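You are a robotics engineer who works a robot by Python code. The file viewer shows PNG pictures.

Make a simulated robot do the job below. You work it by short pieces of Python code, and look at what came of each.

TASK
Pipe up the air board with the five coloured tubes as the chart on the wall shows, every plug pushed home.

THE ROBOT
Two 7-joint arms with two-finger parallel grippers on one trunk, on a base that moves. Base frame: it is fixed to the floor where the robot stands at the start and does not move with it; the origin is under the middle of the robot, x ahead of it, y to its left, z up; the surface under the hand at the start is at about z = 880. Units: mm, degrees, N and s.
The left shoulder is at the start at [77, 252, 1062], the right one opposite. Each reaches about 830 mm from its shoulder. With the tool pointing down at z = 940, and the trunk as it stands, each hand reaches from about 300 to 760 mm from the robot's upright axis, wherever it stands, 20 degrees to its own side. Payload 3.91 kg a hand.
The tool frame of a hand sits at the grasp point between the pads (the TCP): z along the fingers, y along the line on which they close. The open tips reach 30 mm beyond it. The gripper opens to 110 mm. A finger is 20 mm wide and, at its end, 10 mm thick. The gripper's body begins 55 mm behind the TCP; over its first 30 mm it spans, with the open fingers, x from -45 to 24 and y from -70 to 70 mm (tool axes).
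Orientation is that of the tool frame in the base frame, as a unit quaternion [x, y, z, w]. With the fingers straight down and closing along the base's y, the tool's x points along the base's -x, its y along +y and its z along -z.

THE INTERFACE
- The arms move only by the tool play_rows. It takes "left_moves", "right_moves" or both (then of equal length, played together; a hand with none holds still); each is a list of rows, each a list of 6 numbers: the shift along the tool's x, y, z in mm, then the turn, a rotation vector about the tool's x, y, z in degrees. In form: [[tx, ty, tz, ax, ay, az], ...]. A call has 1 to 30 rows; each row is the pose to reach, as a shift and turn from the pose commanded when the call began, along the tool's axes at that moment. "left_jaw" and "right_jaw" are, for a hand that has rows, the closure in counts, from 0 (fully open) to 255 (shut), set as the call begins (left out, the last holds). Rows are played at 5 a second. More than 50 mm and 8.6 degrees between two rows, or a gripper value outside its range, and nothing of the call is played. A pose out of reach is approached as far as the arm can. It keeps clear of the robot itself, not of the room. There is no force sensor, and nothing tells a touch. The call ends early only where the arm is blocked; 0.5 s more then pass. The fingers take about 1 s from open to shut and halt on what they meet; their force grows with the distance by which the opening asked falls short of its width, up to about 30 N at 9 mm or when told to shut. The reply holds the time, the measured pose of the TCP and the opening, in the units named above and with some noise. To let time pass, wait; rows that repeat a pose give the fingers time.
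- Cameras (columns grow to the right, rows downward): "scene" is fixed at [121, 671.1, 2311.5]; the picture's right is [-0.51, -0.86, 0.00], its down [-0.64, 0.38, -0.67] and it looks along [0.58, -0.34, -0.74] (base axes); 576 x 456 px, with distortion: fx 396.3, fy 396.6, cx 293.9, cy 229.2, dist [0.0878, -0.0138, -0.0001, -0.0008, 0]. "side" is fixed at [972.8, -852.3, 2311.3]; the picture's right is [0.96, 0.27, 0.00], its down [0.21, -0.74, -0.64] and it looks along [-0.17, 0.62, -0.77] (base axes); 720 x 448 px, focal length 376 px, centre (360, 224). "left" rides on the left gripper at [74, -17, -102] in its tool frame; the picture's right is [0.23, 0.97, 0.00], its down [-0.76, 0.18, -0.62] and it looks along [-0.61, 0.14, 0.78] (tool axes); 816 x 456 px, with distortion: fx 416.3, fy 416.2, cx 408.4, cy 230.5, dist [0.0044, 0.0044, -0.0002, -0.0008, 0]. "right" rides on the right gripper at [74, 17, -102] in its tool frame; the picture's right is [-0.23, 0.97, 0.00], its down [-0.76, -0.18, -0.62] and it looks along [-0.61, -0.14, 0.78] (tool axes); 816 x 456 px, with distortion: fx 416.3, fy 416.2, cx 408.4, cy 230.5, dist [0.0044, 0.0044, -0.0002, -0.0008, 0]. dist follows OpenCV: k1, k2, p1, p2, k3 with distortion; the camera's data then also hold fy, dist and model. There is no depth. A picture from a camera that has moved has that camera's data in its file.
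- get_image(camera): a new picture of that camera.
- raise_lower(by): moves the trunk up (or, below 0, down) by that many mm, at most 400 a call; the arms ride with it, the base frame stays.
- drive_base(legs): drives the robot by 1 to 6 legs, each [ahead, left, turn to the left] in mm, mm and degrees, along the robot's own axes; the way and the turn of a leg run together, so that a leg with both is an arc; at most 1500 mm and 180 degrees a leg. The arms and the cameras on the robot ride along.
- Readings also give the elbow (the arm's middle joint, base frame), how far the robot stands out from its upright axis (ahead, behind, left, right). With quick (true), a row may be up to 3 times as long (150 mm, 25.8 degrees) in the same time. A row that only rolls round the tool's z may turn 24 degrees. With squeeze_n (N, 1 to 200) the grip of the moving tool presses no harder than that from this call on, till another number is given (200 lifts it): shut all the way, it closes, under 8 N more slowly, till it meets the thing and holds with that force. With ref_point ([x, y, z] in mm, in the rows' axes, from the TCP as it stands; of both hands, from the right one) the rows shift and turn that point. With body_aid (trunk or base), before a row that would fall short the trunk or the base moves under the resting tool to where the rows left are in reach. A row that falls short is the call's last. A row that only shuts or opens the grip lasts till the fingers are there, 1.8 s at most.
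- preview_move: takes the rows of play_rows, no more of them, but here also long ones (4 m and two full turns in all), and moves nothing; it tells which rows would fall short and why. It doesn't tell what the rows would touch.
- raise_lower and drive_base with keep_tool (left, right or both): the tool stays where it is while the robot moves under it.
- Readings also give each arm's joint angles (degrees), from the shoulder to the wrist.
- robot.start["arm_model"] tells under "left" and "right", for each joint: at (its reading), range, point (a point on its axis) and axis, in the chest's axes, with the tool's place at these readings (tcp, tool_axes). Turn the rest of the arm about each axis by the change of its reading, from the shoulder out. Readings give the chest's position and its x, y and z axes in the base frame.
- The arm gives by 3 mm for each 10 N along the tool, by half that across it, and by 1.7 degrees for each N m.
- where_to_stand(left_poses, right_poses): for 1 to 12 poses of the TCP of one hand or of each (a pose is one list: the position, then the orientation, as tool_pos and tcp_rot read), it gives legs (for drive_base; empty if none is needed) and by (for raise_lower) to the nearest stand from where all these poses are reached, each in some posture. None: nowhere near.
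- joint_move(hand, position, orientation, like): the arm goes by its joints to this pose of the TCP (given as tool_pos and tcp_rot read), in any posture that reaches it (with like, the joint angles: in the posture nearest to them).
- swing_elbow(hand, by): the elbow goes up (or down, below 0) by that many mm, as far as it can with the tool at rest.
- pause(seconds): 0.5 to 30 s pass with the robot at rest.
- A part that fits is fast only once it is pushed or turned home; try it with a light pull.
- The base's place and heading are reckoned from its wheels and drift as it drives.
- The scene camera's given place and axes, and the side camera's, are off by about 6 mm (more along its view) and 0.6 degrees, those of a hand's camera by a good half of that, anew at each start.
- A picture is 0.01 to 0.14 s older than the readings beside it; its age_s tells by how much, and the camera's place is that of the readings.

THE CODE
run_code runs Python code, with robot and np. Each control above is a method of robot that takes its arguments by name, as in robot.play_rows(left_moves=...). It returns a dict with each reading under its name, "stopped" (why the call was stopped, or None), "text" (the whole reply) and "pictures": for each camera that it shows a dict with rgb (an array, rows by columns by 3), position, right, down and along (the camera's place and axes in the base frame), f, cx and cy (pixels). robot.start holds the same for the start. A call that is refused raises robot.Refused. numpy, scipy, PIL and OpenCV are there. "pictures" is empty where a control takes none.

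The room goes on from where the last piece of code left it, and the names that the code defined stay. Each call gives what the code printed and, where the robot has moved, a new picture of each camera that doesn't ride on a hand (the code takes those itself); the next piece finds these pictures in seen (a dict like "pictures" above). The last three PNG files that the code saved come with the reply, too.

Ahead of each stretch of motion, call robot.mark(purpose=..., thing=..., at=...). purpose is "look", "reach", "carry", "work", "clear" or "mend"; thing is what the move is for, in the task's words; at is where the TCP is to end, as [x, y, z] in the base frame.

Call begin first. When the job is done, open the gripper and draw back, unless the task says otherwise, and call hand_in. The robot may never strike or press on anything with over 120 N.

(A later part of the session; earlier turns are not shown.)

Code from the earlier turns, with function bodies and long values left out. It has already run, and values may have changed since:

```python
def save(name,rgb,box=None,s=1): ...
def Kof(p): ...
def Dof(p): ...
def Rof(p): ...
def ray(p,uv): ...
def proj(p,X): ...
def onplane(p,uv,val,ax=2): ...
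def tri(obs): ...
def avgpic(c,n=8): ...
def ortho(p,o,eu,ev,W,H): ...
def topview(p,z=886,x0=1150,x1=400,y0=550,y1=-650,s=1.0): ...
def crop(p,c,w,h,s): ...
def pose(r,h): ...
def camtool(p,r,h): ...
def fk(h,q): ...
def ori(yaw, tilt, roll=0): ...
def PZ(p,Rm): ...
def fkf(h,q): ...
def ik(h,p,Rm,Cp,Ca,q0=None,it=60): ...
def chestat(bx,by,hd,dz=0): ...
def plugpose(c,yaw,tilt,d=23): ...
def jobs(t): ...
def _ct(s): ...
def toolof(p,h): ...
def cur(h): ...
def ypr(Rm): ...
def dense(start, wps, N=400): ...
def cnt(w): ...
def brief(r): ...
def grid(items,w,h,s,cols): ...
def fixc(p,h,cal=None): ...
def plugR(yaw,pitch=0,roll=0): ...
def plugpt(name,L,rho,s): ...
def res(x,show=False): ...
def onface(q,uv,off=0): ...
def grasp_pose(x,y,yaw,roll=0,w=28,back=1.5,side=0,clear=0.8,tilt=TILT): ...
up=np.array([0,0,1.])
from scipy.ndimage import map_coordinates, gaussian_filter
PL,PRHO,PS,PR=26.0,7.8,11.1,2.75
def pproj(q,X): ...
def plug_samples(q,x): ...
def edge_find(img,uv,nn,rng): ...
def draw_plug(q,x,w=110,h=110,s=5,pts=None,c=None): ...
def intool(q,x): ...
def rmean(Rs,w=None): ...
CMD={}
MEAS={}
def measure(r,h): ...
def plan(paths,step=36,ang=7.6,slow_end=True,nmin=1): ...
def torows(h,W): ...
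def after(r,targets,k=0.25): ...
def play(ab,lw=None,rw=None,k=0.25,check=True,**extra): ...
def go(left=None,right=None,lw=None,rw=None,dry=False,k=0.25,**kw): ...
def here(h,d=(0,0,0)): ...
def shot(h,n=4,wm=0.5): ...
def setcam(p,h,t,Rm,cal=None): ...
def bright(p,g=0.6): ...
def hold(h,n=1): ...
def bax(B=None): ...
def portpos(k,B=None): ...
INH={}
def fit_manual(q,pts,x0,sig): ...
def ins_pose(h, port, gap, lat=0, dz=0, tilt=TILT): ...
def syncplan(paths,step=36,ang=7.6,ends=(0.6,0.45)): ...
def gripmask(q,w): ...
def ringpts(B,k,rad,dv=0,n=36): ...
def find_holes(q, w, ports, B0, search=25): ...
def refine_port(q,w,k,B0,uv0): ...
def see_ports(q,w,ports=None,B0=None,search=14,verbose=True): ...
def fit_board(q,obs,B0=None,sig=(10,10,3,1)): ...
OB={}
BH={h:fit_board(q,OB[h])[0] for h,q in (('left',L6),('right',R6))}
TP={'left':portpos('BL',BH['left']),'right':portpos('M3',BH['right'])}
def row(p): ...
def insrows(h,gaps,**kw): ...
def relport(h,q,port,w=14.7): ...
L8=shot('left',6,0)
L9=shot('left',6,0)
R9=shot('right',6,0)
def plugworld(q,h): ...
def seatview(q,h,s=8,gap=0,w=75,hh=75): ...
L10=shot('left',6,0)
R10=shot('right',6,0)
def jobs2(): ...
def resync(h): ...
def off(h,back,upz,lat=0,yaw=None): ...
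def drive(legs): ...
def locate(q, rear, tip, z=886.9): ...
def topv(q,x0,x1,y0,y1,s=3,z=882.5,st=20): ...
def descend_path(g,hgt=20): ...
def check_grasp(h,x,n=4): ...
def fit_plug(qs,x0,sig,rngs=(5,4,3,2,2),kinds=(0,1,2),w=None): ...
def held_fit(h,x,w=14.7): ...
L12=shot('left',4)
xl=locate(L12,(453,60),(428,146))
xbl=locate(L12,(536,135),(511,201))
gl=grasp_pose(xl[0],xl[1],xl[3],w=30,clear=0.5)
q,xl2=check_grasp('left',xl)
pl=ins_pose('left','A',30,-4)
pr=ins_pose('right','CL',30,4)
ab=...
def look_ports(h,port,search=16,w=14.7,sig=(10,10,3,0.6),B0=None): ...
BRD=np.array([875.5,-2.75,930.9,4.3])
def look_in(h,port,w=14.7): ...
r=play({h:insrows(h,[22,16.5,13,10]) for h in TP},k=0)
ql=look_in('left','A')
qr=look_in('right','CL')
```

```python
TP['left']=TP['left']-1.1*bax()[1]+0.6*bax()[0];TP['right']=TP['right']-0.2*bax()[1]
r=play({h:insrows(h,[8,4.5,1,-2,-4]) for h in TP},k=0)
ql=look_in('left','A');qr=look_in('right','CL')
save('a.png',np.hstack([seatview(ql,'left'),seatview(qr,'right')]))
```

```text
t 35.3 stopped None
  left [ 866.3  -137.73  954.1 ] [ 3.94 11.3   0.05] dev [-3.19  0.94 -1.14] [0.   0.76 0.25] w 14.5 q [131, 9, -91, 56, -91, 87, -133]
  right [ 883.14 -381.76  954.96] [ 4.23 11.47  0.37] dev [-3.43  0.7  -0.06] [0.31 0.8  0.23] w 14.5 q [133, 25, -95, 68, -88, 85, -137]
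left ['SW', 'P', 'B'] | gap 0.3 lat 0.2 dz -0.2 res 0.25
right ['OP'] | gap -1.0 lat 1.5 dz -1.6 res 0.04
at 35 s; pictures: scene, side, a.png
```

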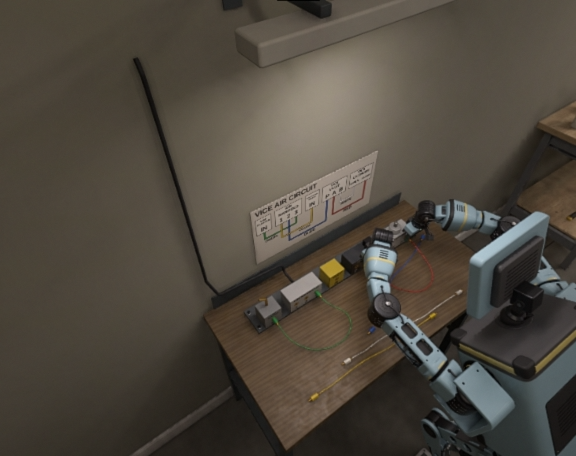

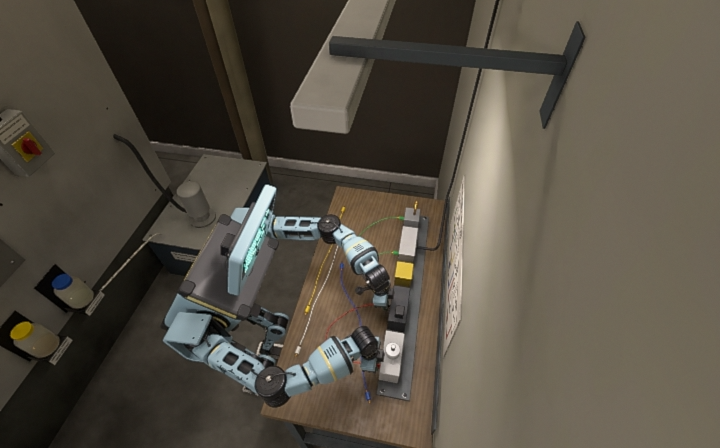

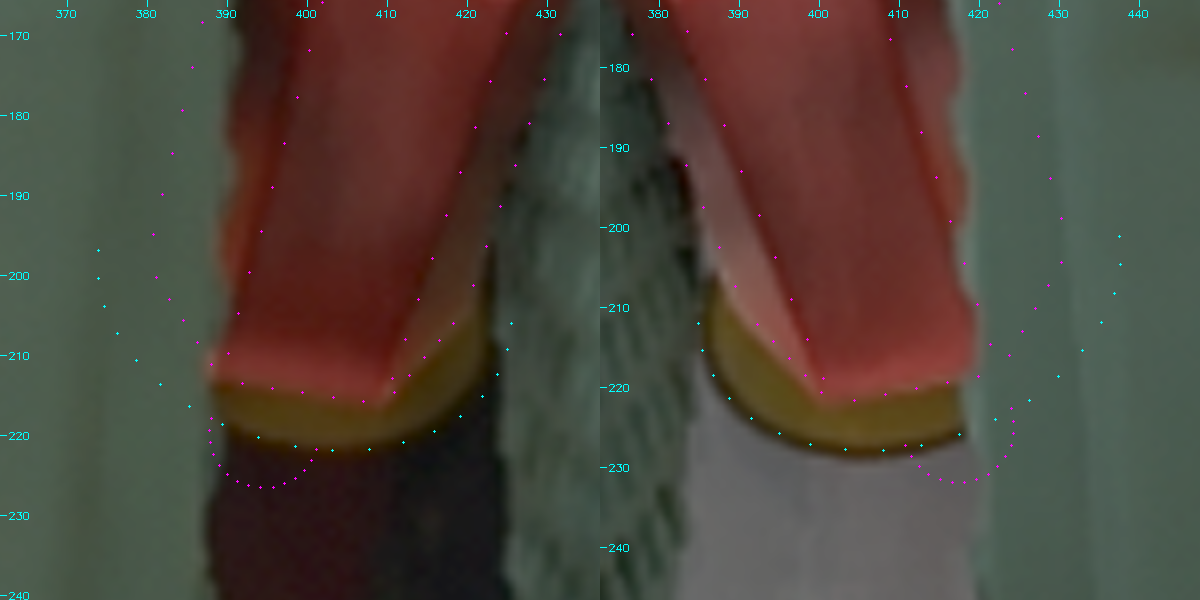

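```python
def seat_px(q,h):
    # radial offset (px) of the ring's outer edge from where it lies for a flush plug
    x=plugworld(q,h);Rw=plugR(*x[3:]);a=np.radians(np.linspace(70,110,9));f=x[:3]+Rw[:,0]*PL/2;v=np.cross(up,Rw[:,0]);u=np.cross(Rw[:,0],v)
    P_=f+10.15*(np.cos(a)[:,None]*v+np.sin(a)[:,None]*u);uv=pproj(q,P_);nn=np.tile([0,1.],(9,1))
    img=gaussian_filter(np.sqrt(q['rgb'].astype(float))*16,(0.6,0.6,0));o,ok,sg=edge_find(img,uv,nn,2.5)
    return np.median(o[ok]) if ok.any() else np.nan
qa={'left':ql,'right':qr}
print('before',[round(seat_px(qa[h],h),2) for h in qa])
r=play({h:insrows(h,[-5,-6]) for h in TP},k=0)
ql=look_in('left','A');qr=look_in('right','CL')
print('after',seat_px(ql,'left'),seat_px(qr,'right'))
save('a.png',np.hstack([seatview(ql,'left'),seatview(qr,'right')]))
```

```text
before [np.float64(-0.24), np.float64(1.07)]
t 36.0 stopped None
  left [ 866.1  -138.18  954.1 ] [ 4.03 11.14  0.17] dev [-5.38  0.34 -1.14] [0.1  0.93 0.34] w 14.5 q [131, 8, -91, 56, -91, 87, -133]
  right [ 883.56 -381.9   955.39] [ 4.2  11.48  0.34] dev [-5.    0.41  0.38] [0.28 0.78 0.2 ] w 14.5 q [133, 25, -95, 67, -88, 85, -137]
left ['SW', 'P', 'B'] | gap -0.6 lat 0.2 dz -0.2 res 0.22
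right ['OP'] | gap -2.3 lat 1.7 dz -2.1 res 0.05
after -2.1805769466146576 -0.7778734906520852
at 36 s; pictures: scene, side, a.png
```

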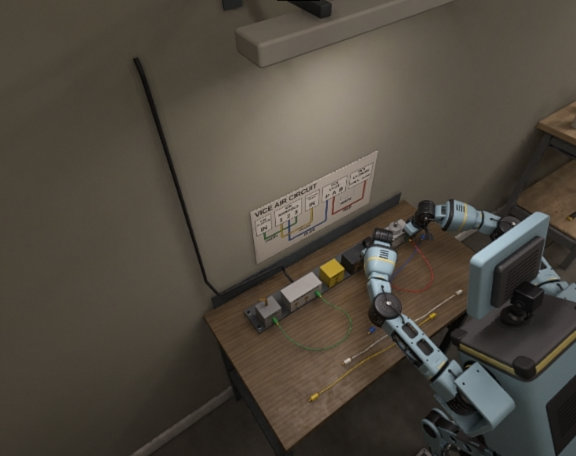

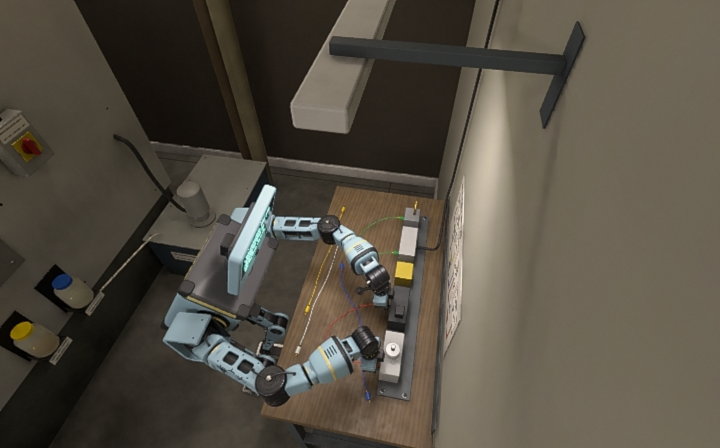

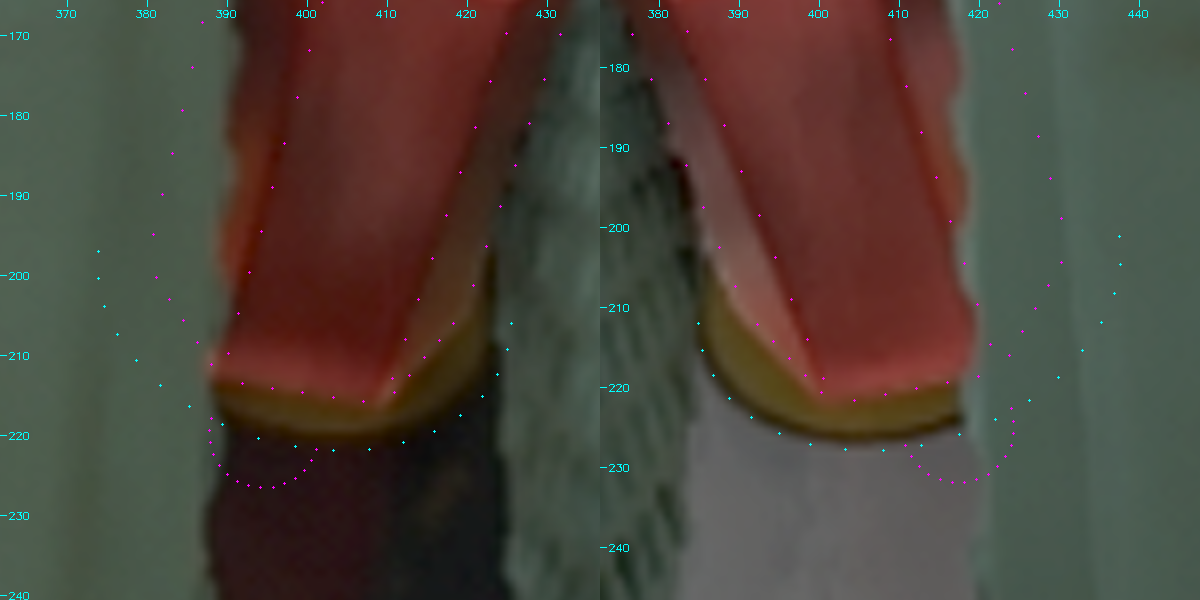

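```python
print('green', seat_px(L8,'left'),seat_px(L9,'left'))
r=play({h:insrows(h,[-7.5]) for h in TP},k=0)
ql=look_in('left','A');qr=look_in('right','CL')
print('after',seat_px(ql,'left'),seat_px(qr,'right'))
save('a.png',np.hstack([seatview(ql,'left'),seatview(qr,'right')]))
```

```text
green -0.30839498512752256 -0.26201685071169456
t 36.5 stopped None
  left [ 866.18 -138.23  954.2 ] [ 4.04 11.1   0.19] dev [-6.8   0.18 -1.05] [0.12 0.97 0.35] w 14.5 q [131, 8, -91, 55, -91, 87, -133]
  right [ 883.54 -381.46  955.45] [ 4.24 11.24  0.17] dev [-6.52  0.74  0.44] [0.1  1.01 0.24] w 14.5 q [133, 24, -95, 66, -88, 85, -138]
left ['P'] | gap -3.4 lat 1.9 dz -2.9 res 0.07
right ['OP'] | gap -3.0 lat 2.1 dz -2.5 res 0.06
after -2.18656555392243 -0.9192234164792765
at 36 s; pictures: scene, side, a.png
```

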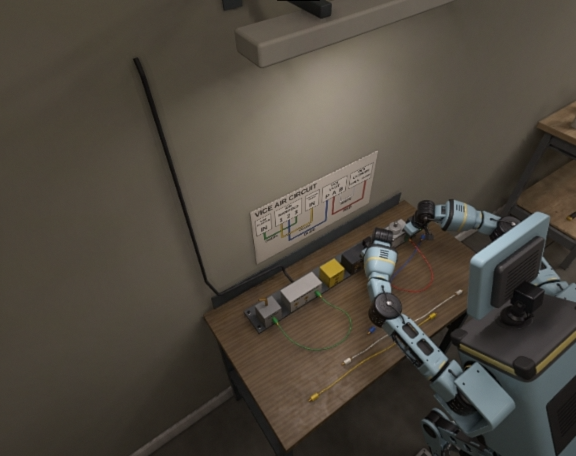

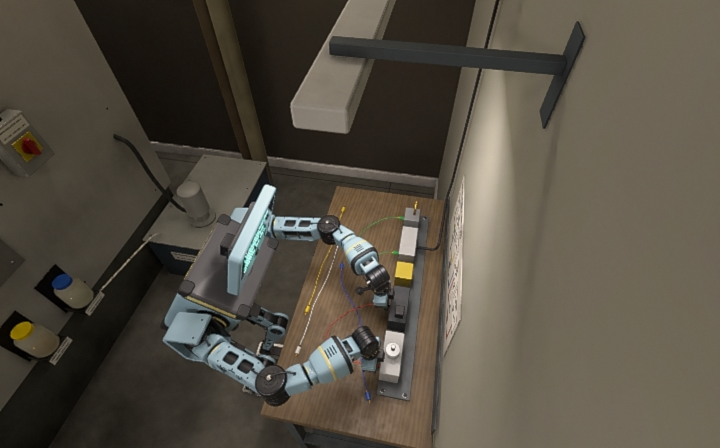

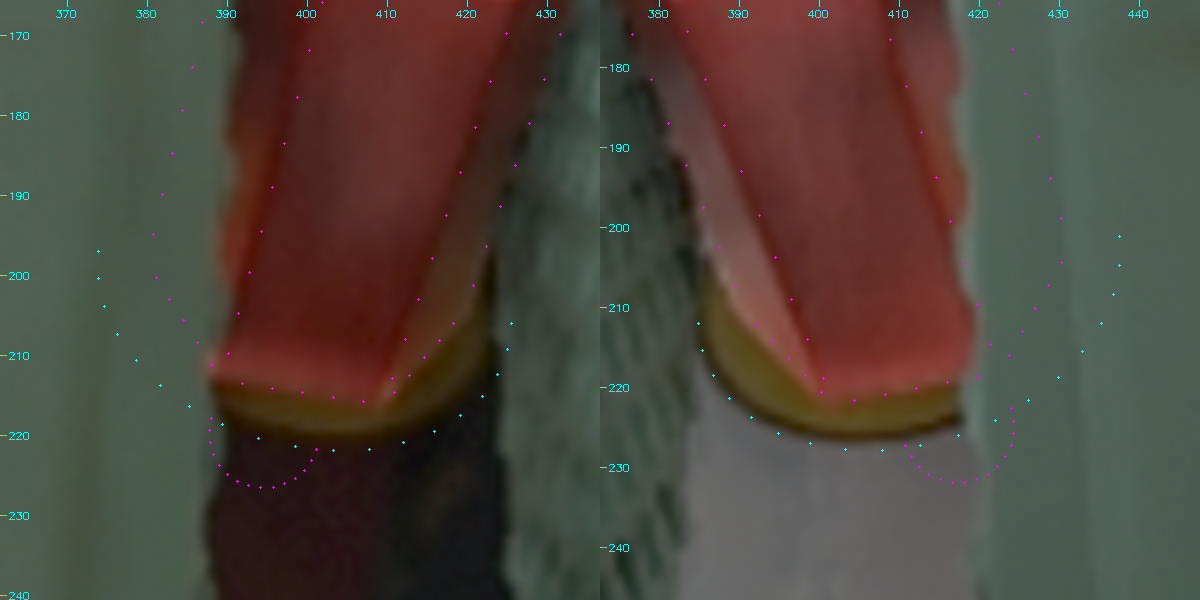

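```python
robot.mark(purpose='work',thing='light pull on the red plugs',at=ins_pose('left',TP['left'],1.5)[0].tolist())
r=play({h:insrows(h,[-2,1.8]) for h in TP},k=0)
ql=look_in('left','A');qr=look_in('right','CL')
print('pulled',seat_px(ql,'left'),seat_px(qr,'right'))
def prof(q,x,y0=203,y1=233): return q['rgb'][y0:y1,x-2:x+3].astype(float).mean(1)
import matplotlib;matplotlib.use('Agg');import matplotlib.pyplot as plt
fig,ax=plt.subplots(2,3,figsize=(13,7))
for a_,(nm,q,x) in zip(ax.ravel(),[('gL push',L9,403),('gL pull',L10,403),('rL pull',ql,403),('gR push',R9,406),('gR pull',R10,406),('rR pull',qr,406)]):
    p=prof(q,x)
    for k_,c_ in enumerate('rgb'): a_.plot(np.arange(203,233),p[:,k_],c_+'.-')
    a_.set_title(nm);a_.grid(True);a_.set_xticks(range(204,233,2))
fig.tight_layout();fig.savefig('b.png');plt.close(fig)
save('a.png',np.hstack([seatview(ql,'left'),seatview(qr,'right')]))
S4=avgpic('scene',6);D4=avgpic('side',6)
save('c.png',np.vstack([topview(S4,x0=1000,x1=450),topview(D4,x0=1000,x1=450)]))
```

```text
t 37.1 stopped None
  left [ 865.71 -137.99  953.89] [ 4.13 12.16  0.02] dev [ 2.01  1.11 -1.35] [ 0.02 -0.09  0.44] w 14.5 q [131, 10, -91, 59, -92, 87, -131]
  right [ 883.43 -382.06  955.09] [ 4.22 12.15  0.56] dev [2.64 0.83 0.07] [0.56 0.13 0.23] w 14.5 q [133, 26, -95, 69, -89, 84, -136]
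left ['SW', 'P', 'B'] | gap -0.5 lat 0.2 dz -0.3 res 0.17
right ['OP'] | gap 0.7 lat -0.2 dz 0.8 res 0.02
pulled -1.3508729568007867 -0.2834171035786766
Traceback (most recent call last):
  File "code37", line 7, in <module>
    import matplotlib;matplotlib.use('Agg');import matplotlib.pyplot as plt
    ^^^^^^^^^^^^^^^^^
ModuleNotFoundError: No module named 'matplotlib'
at 37 s; pictures: scene, side
```

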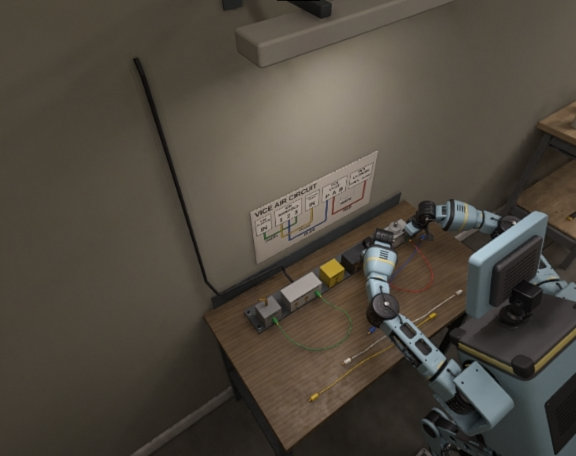

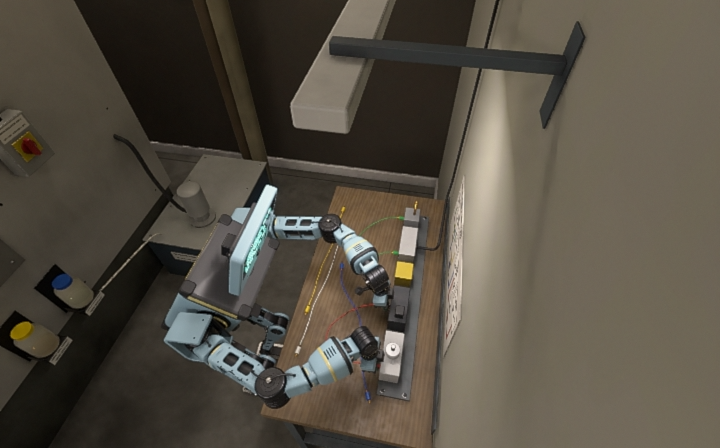

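```python
save('a.png',np.vstack([np.hstack([crop(bright(q,0.5),(404,c),40,30,10) for q,c in ((L9,211),(L10,211),(ql,217))]),np.hstack([crop(bright(q,0.5),(404,c),40,30,10) for q,c in ((R9,218),(R10,218),(qr,222))])]))
S4=avgpic('scene',6);D4=avgpic('side',6)
save('c.png',np.vstack([topview(S4,x0=1000,x1=450),topview(D4,x0=1000,x1=450)]))
```

```text
at 37 s; pictures: a.png, c.png
```

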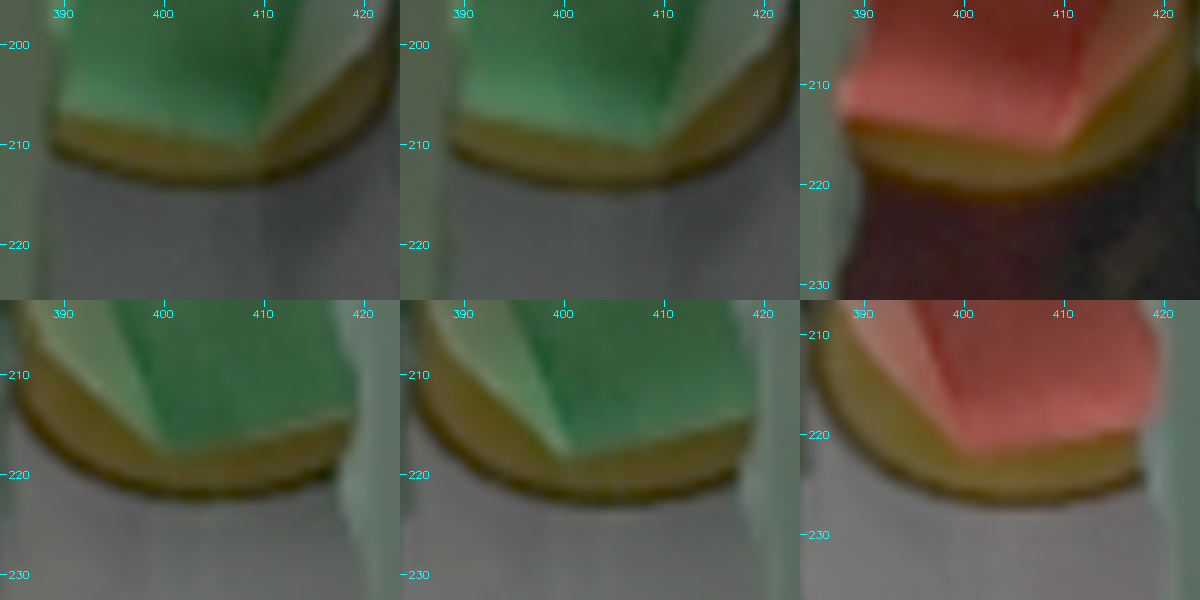

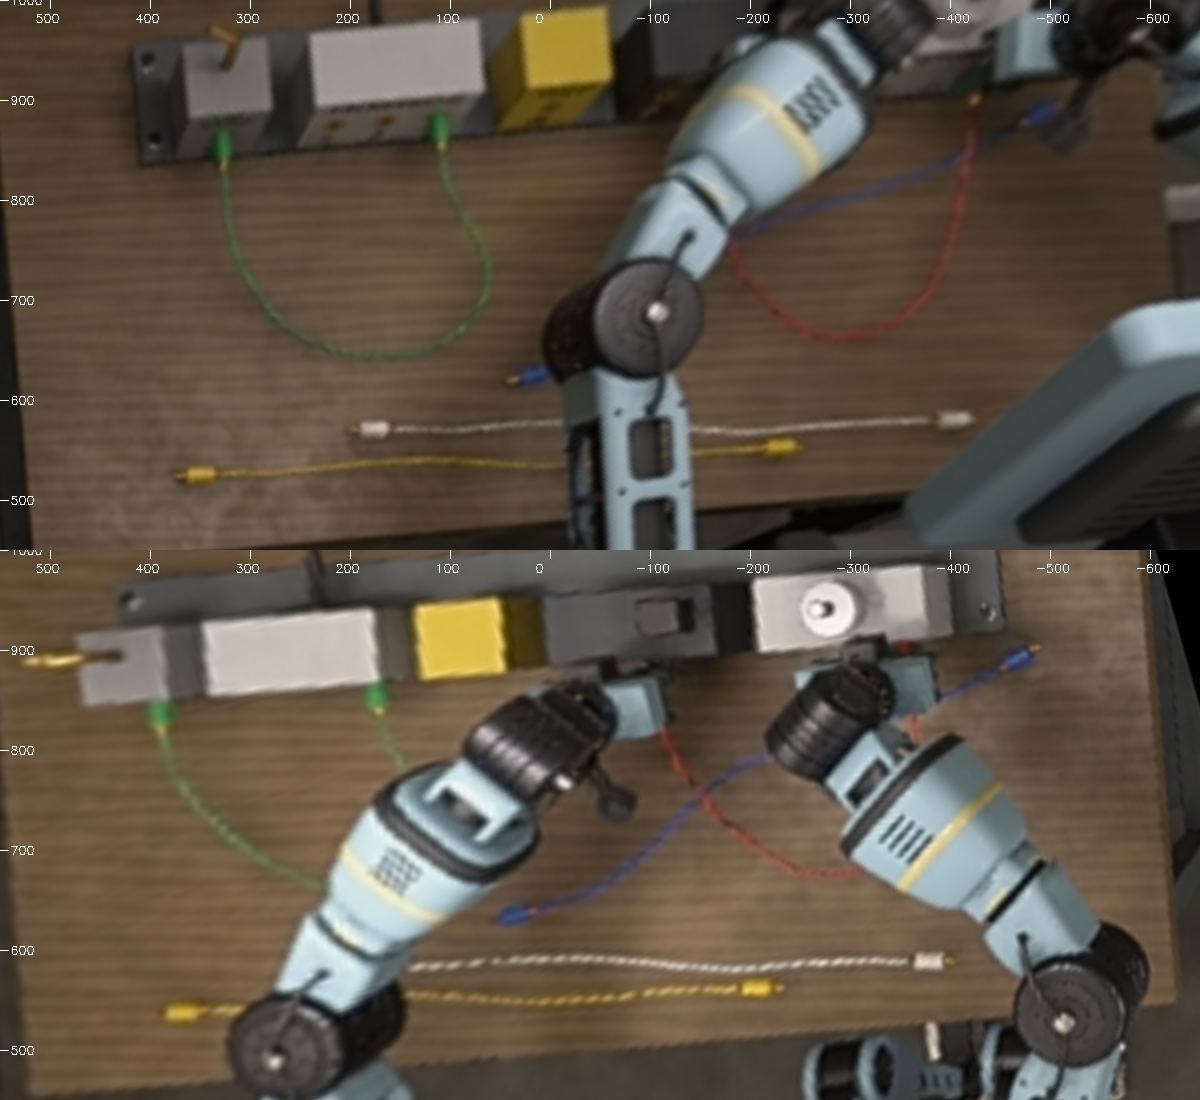

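```python
ab=syncplan({'left':[off('left',6,18),off('left',55,28,35,20),((640,110,975),(78,12,0)),((574,174,958),(92,12,0))],'right':[off('right',6,18),off('right',50,28,0,-12),((640,-378,972),(-72,12,0)),((579,-376,958),(-89.4,12,0))]},ends=(0.4,0.45))
ab={h:np.vstack([hold(h),ab[h]]) for h in ab};print(len(ab['left']))
robot.mark(purpose='clear',thing='red tube',at=[810,-105,982])
print(robot.preview_move(**{h+'_moves':torows(h,W) for h,W in ab.items()})['text'])
```

```text
16
every row is in reach
at 37 s; pictures: scene, side
```

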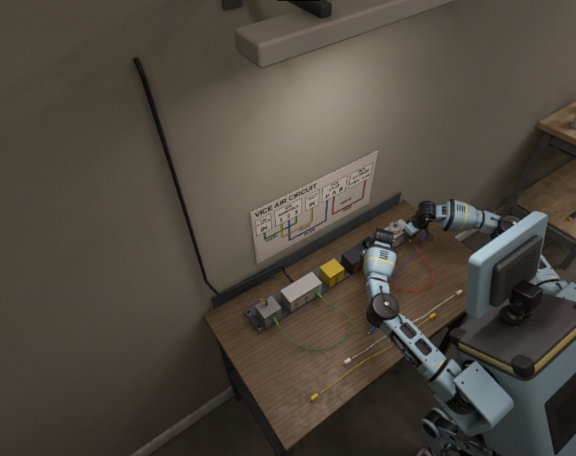

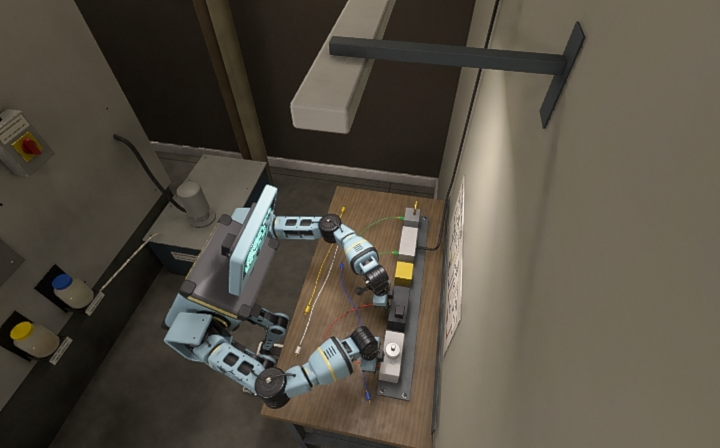

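```python
def release(hs,thing):
    ab={h:np.array([hold(h)[0],row(off(h,1,7)),row(off(h,12,24))]) for h in hs}
    robot.mark(purpose='clear',thing=thing,at=ab[hs[0]][-1][:3].tolist())
    return play(ab,lw=30 if 'left' in hs else None,rw=30 if 'right' in hs else None,k=0.4)
r=release(['left','right'],'red tube')
ab=syncplan({'left':[off('left',50,5,40,20),((640,110,975),(78,12,0)),((574,174,958),(92,12,0))],'right':[off('right',45,4,0,-12),((640,-378,972),(-72,12,0)),((579,-376,958),(-89.4,12,0))]},ends=(0.6,0.4))
robot.mark(purpose='reach',thing='white tube plugs',at=[574,181,912])
r=play(ab,k=0.7)
La=shot('left',4,0.7);Ra=shot('right',4,0.7)
save('a.png',np.vstack([La['rgb'],Ra['rgb']]))
```

```text
t 39.1 stopped None
  left [ 850.18 -139.74  978.97] [ 3.69 12.23  0.12] dev [-1.55  0.26 -0.28] [ 0.13 -0.16 -0.  ] w 30.5 q [132, 11, -90, 63, -91, 88, -129]
  right [ 867.64 -384.48  980.34] [ 3.86 12.07  0.29] dev [-1.18 -0.68  1.33] [ 0.28  0.19 -0.13] w 30.4 q [134, 27, -94, 73, -88, 86, -134]
t 42.9 stopped None
  left [573.83 173.83 958.03] [92.34 12.05  0.11] dev [-0.17 -0.17  0.03] [0.04 0.11 0.34] w 30.5 q [137, 77, -93, 125, -89, 107, -45]
  right [ 579.19 -376.75  957.7 ] [-89.31  11.75  -0.19] dev [ 0.19 -0.75 -0.3 ] [0.25 0.2  0.09] w 30.4 q [144, 35, -98, 128, -72, 95, 5]
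at 43 s; pictures: scene, side, a.png
```

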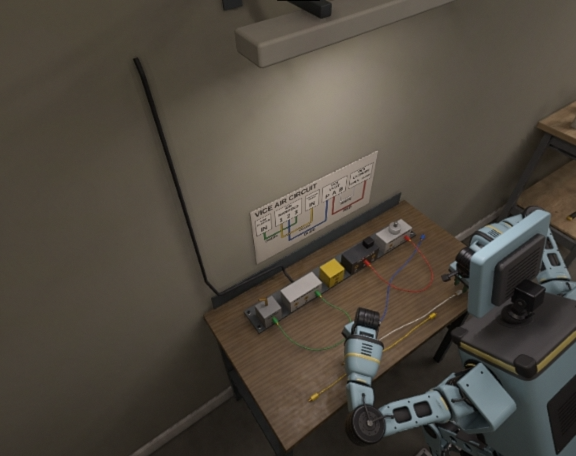

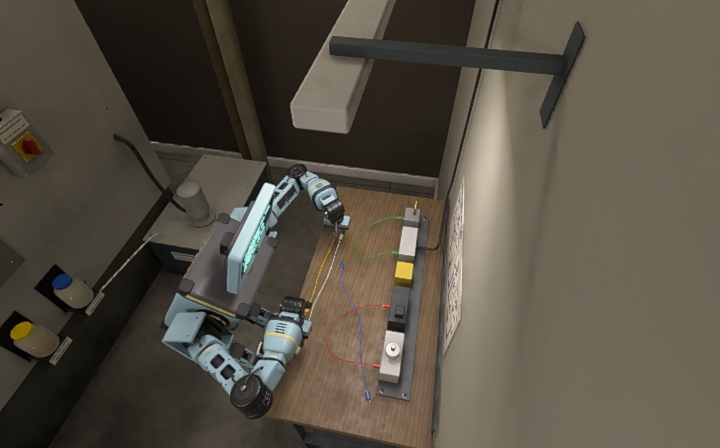

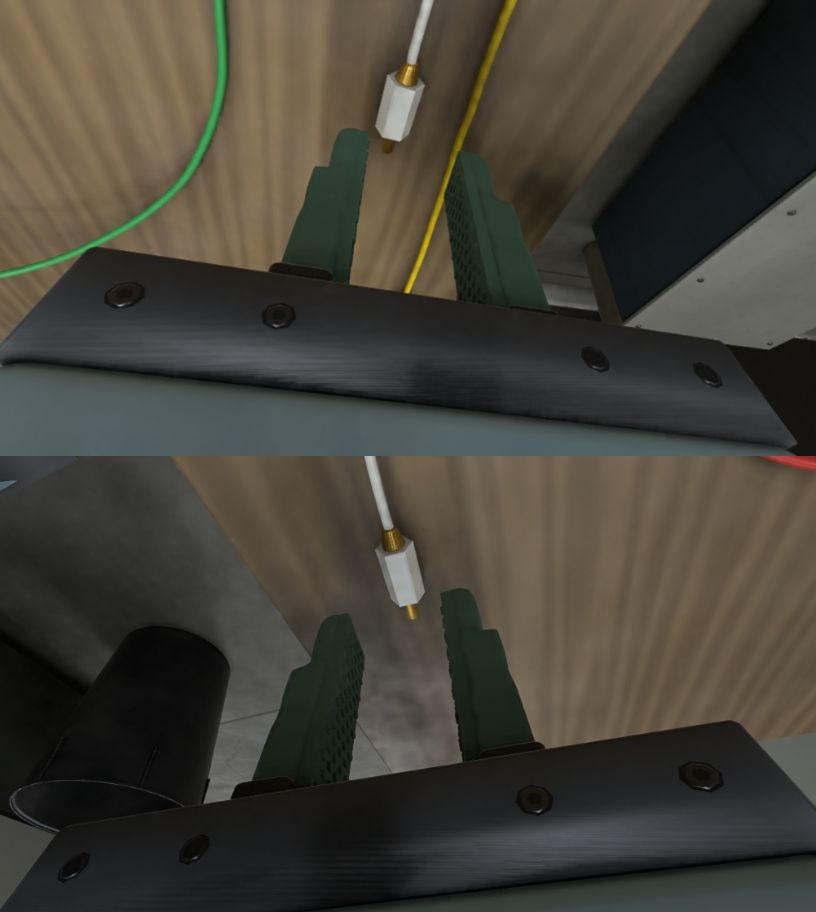

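```python
xl=locate(La,(412,64),(388,151));xr=locate(Ra,(389,73),(413,161));print(xl,xr,onplane(La,[(470,115),(485,75)],882.5))
save('b.png',np.hstack([draw_plug(bright(La),xl,90,110,5),draw_plug(bright(Ra),xr,90,110,5)]))
gl=grasp_pose(xl[0],xl[1],xl[3],w=26,clear=0.7);gr=grasp_pose(xr[0],xr[1],xr[3],w=30,clear=0.3)
robot.mark(purpose='reach',thing='white tube plugs',at=gl[0].tolist())
r=go(left=descend_path(gl),right=descend_path(gr),lw=26,step=20,k=0.4)
q1,xl2=check_grasp('left',xl);q2,xr2=check_grasp('right',xr)
save('a.png',np.hstack([draw_plug(bright(q1),xl2,150,130,4),draw_plug(bright(q2),xr2,150,130,4)]))
```

```text
[578.18 184.61 886.9   90.3    0.15   0.38] [ 579.61 -388.23  886.9   -90.08   -0.01   -0.82] [[545.39 183.05 882.5 ]
 [546.65 162.95 882.5 ]]
t 44.2 stopped None
  left [577.04 177.08 911.91] [90.44 12.13  0.09] dev [-1.18 -0.72  0.02] [0.13 0.09 0.14] w 25.6 q [133, 77, -97, 125, -95, 100, -47]
  right [ 577.35 -380.86  911.92] [-90.17  11.91   0.07] dev [-2.28  0.65  0.43] [ 0.09 -0.07 -0.09] w 30.4 q [138, 35, -102, 130, -80, 92, 8]
left plug [577.33 185.15 886.91  90.27  -0.01   0.68] in tool [-2.52 -0.17 26.11] yaw off -0.1 tip clearance 0.7
right plug [ 579.34 -389.47  886.91  -89.7     0.16    0.11] in tool [-3.16  1.59 26.16] yaw off 0.5 tip clearance 0.7
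at 44 s; pictures: scene, side, b.png, a.png
```

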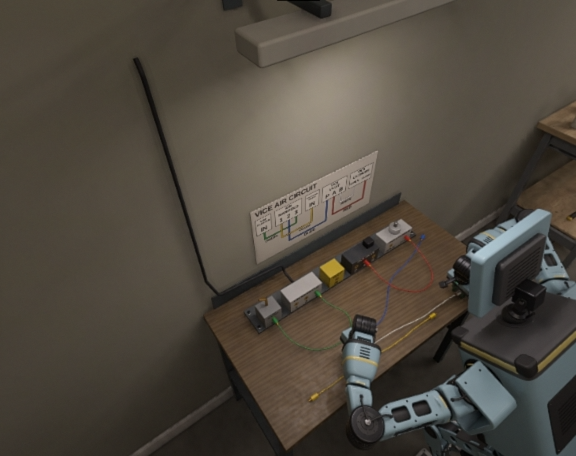

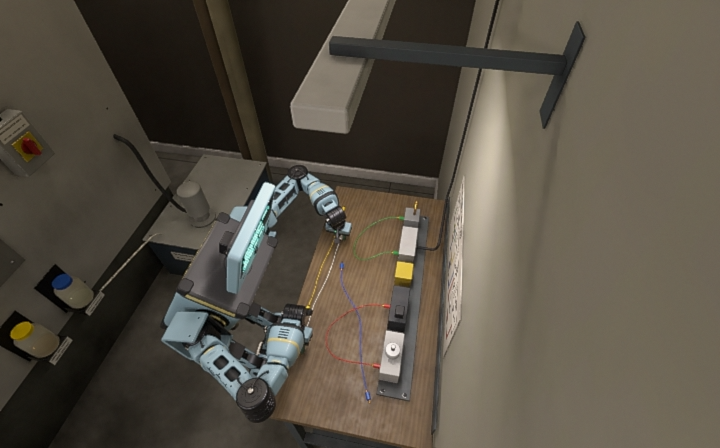

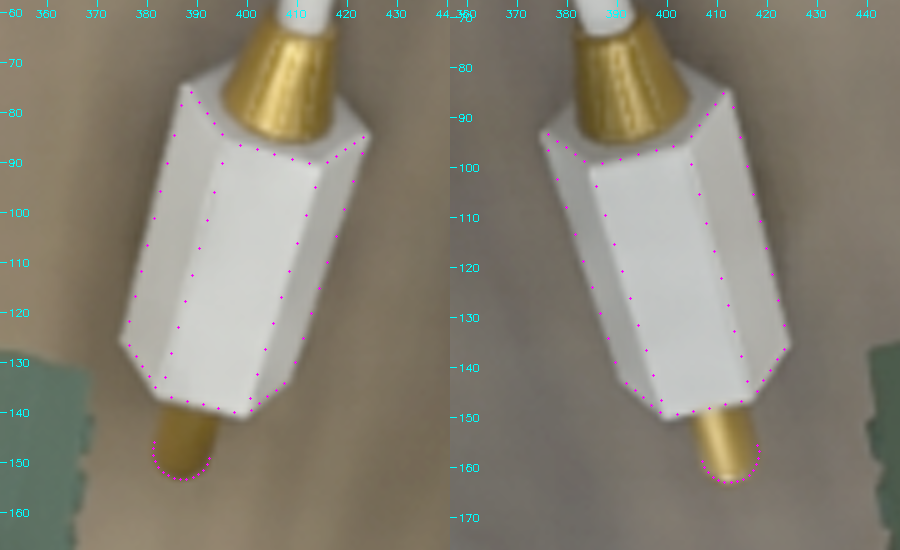

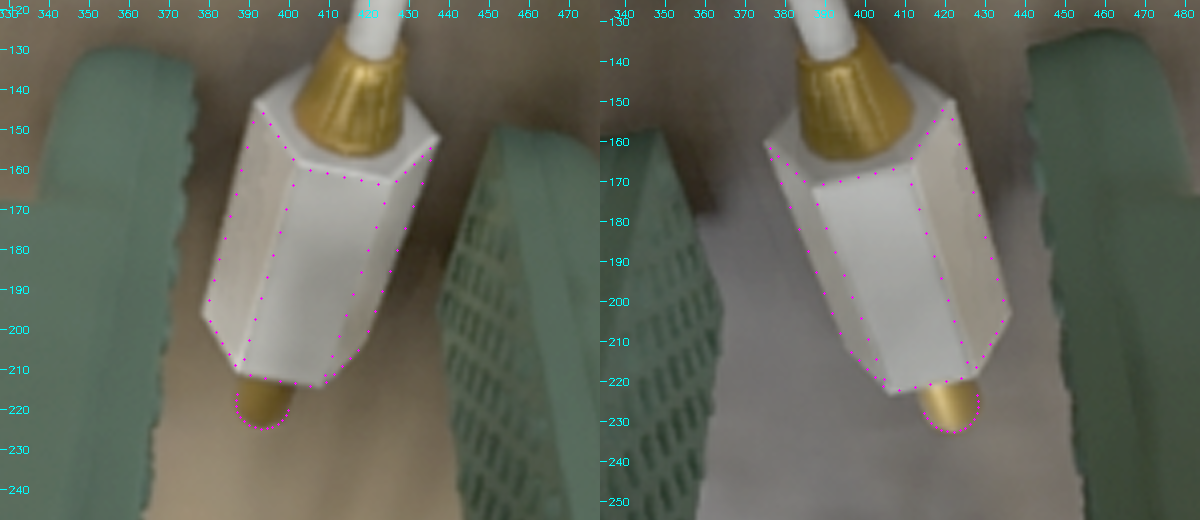

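```python
r=play({'left':hold('left'),'right':hold('right')},lw=0,rw=0)
q1,x1=held_fit('left',xl2);q2,x2=held_fit('right',xr2)
assert 13<r['left_width']<16 and 13<r['right_width']<16
save('b.png',np.hstack([draw_plug(bright(q1),x1,100,120,5),draw_plug(bright(q2),x2,100,120,5)]))
pl=ins_pose('left','B',30,-4);print(pl)
ab=syncplan({'left':[((582,165,950),(88,12,0)),((630,50,1005),(62,14,0)),((720,-110,1010),(28,14,0)),((800,-186,972),(7,12,0)),pl],
 'right':[((582,-375,950),(-87,12,0)),((625,-385,995),(-62,14,0)),((705,-400,1008),(-28,14,0)),((775,-405,990),(-3,12,0)),((800,-402,982),(4,12,0))]},ends=(0.6,0.35))
print(len(ab['left']))
robot.mark(purpose='carry',thing='white tube',at=pl[0].tolist())
r=play(ab,k=0.7)
ql=look_ports('left','B')
save('a.png',ql['rgb'])
save('c.png',draw_plug(bright(ql),plugworld(ql,'left'),100,150,5))
```

```text
t 44.7 stopped None
  left [576.15 177.25 911.22] [90.52 11.8  -0.29] dev [-1.6  -0.26 -0.68] [-0.25 -0.33  0.16] w 14.5 q [133, 78, -97, 126, -95, 100, -47]
  right [ 577.27 -380.7   911.91] [-90.16  11.9    0.08] dev [-1.44  0.54  0.25] [ 0.06 -0.05 -0.05] w 14.6 q [138, 35, -102, 130, -80, 91, 8]
left held [576.24 184.33 886.9   89.99   0.18   3.28] in tool [-1.85  0.3  25.39] [-0.98 -0.01  0.2 ]
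right held [ 577.31 -389.64  886.9   -89.85    0.08   -1.9 ] in tool [-3.47 -0.29 26.23] [-0.98  0.01  0.21]
(array([ 839.81, -194.32,  955.39]), (np.float64(4.7970584973949055), np.float64(11.683496550548018), np.float64(0.0013728944529076883)))
16
t 48.4 stopped None
  left [ 840.2  -194.9   958.45] [ 4.67 11.82 -0.21] dev [ 0.39 -0.58  3.06] [-0.2  -0.15 -0.13] w 14.5 q [130, 5, -90, 61, -93, 88, -124]
  right [ 801.38 -399.65  980.23] [ 3.9 12.1 -0.2] dev [ 1.38  2.35 -1.77] [-0.2  -0.11 -0.1 ] w 14.6 q [135, 37, -92, 93, -89, 89, -123]
left ['SW', 'P', 'B', 'OP'] B [875.12  -3.32 930.25   4.36] sd [0.17 0.11 0.12 0.06] | gap 29.5 lat -4.0 dz 2.8 res 0.33
at 48 s; pictures: scene, side, b.png, a.png, c.png
```

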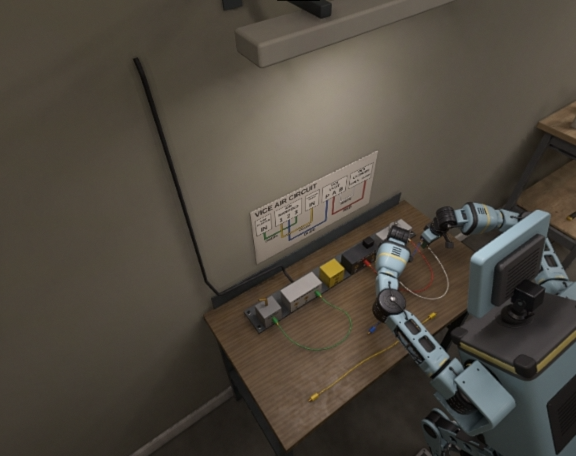

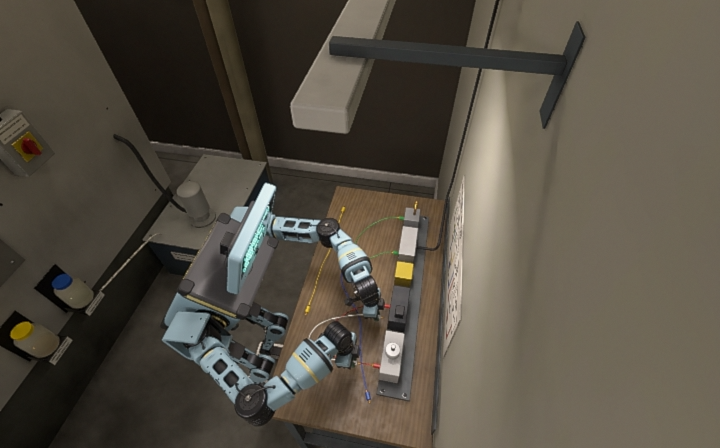

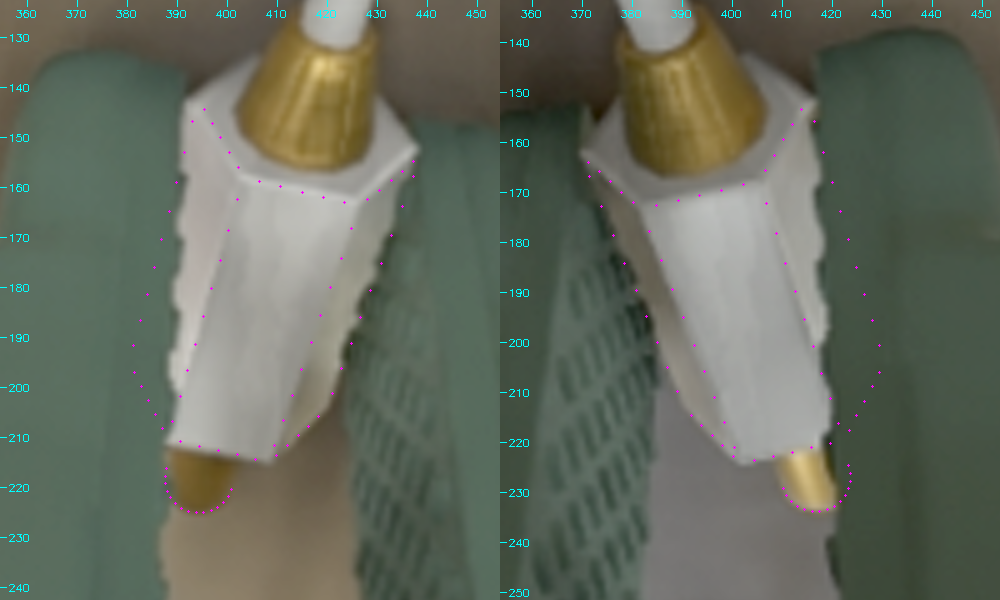

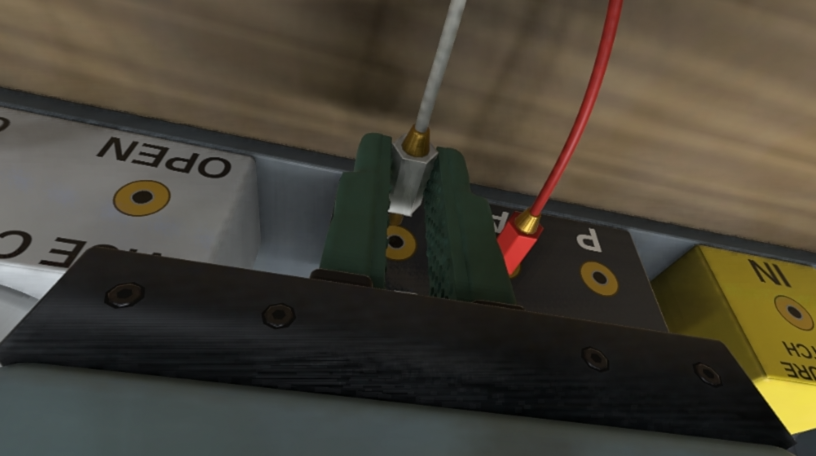

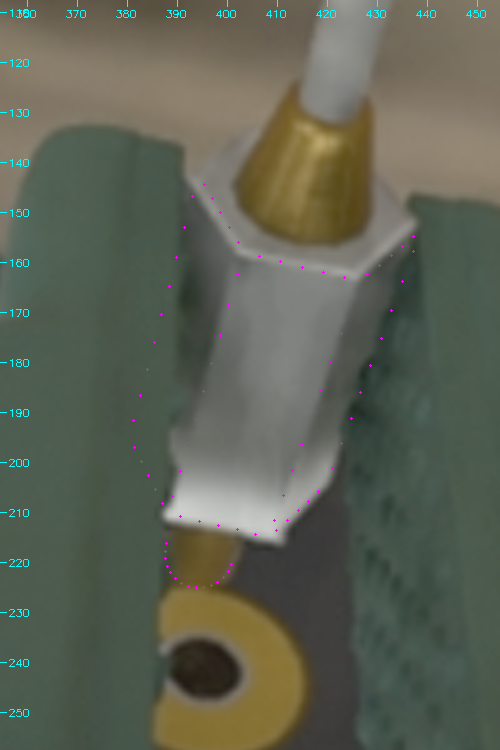

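```python
robot.mark(purpose='work',thing='white tube plug into B',at=ins_pose('left',TP['left'],0)[0].tolist())
r=play({'left':insrows('left',[22,17,15])},k=0)
ql=look_ports('left','B',search=9,B0=BH['left'],sig=(3,3,3,0.2))
save('a.png',seatview(ql,'left',gap=15))
```

```text
t 49.2 stopped None
  left [ 854.24 -190.12  953.5 ] [ 4.79 11.39  0.14] dev [-0.03 -0.35 -1.24] [ 0.11  0.3  -0.01] w 14.5 q [130, 3, -91, 55, -93, 88, -127]
  right [ 801.38 -400.04  980.14] [ 3.79 12.05 -0.19] dev [ 0.41  0.32 -0.62] [-0.05  0.02 -0.14] w 14.6 q [135, 37, -92, 93, -89, 89, -123]
left ['P', 'B', 'OP'] B [875.74  -2.17 931.69   4.39] sd [0.31 0.11 0.14 0.08] | gap 15.9 lat -1.0 dz -1.5 res 0.29
at 49 s; pictures: scene, side, a.png
```

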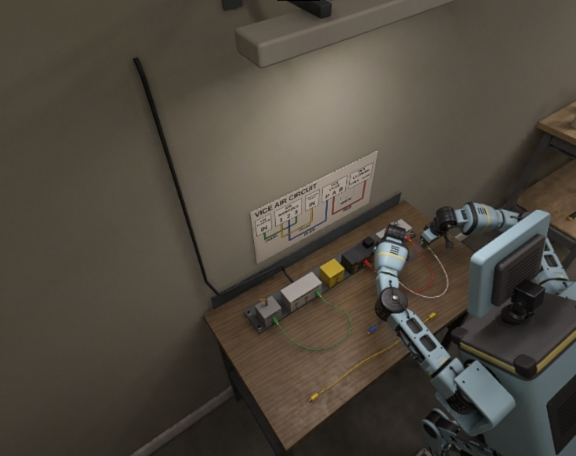

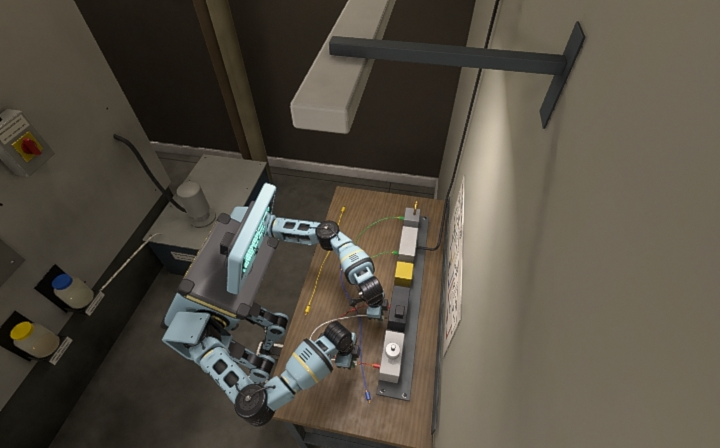

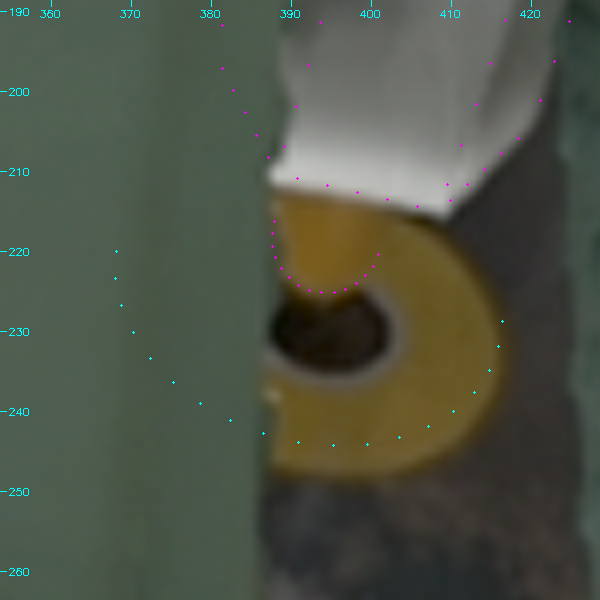

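```python
def gapof(h,q,port):
    c,Rp=INH[h];tip=q['T']+q['R']@(c+Rp[:,0]*PL/2);d=tip-portpos(port,q['B']);n_,v_=bax();return -d@n_,d@v_,d[2]
def feed(ports,gaps=(15,12,9)):
    r=play({h:insrows(h,gaps) for h in ports},k=0);qs={h:look_in(h,ports[h]) for h in ports}
    ok=all('B' in qs[h] and gapof(h,qs[h],ports[h])[0]<gaps[-1]+2.0 for h in ports)
    return qs,ok
def home(ports,gaps=(5,1,-2.5,-5,-6.5)):
    r=play({h:insrows(h,gaps) for h in ports},k=0);qs={h:look_in(h,ports[h]) for h in ports}
    print('seat px',{h:round(float(seat_px(qs[h],h)),2) for h in ports});return qs
ports={'left':'B'}
qs,ok=feed(ports);ims=[seatview(qs[h],h,gap=9) for h in ports]
if ok:
    qs=home(ports);ims+=[seatview(qs[h],h) for h in ports]
save('a.png',np.hstack(ims))
```

```text
t 50.3 stopped None
  left [ 859.64 -188.85  954.63] [ 4.73 11.22  0.18] dev [-1.34 -0.69 -1.55] [ 0.14  0.47 -0.06] w 14.5 q [130, 2, -90, 52, -92, 88, -129]
  right [ 801.19 -400.14  980.25] [ 3.78 12.05 -0.19] dev [ 0.22  0.22 -0.51] [-0.05  0.01 -0.15] w 14.6 q [135, 37, -92, 93, -89, 89, -123]
left ['P', 'OP'] | gap 10.1 lat -0.3 dz -0.2 res 0.18
t 51.7 stopped None
  left [ 871.01 -188.48  955.2 ] [ 4.6  10.56  0.3 ] dev [-5.43 -1.49 -0.98] [ 0.2   1.14 -0.19] w 14.5 q [129, -1, -90, 45, -92, 88, -134]
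  right [ 798.66 -400.74  982.07] [ 3.78 12.07 -0.15] dev [-2.3  -0.38  1.31] [-0.01 -0.01 -0.15] w 14.6 q [135, 37, -92, 93, -89, 89, -123]
left ['P', 'OP'] | gap -0.4 lat -0.1 dz -0.1 res 0.16
seat px {'left': -1.98}
at 52 s; pictures: scene, side, a.png
```

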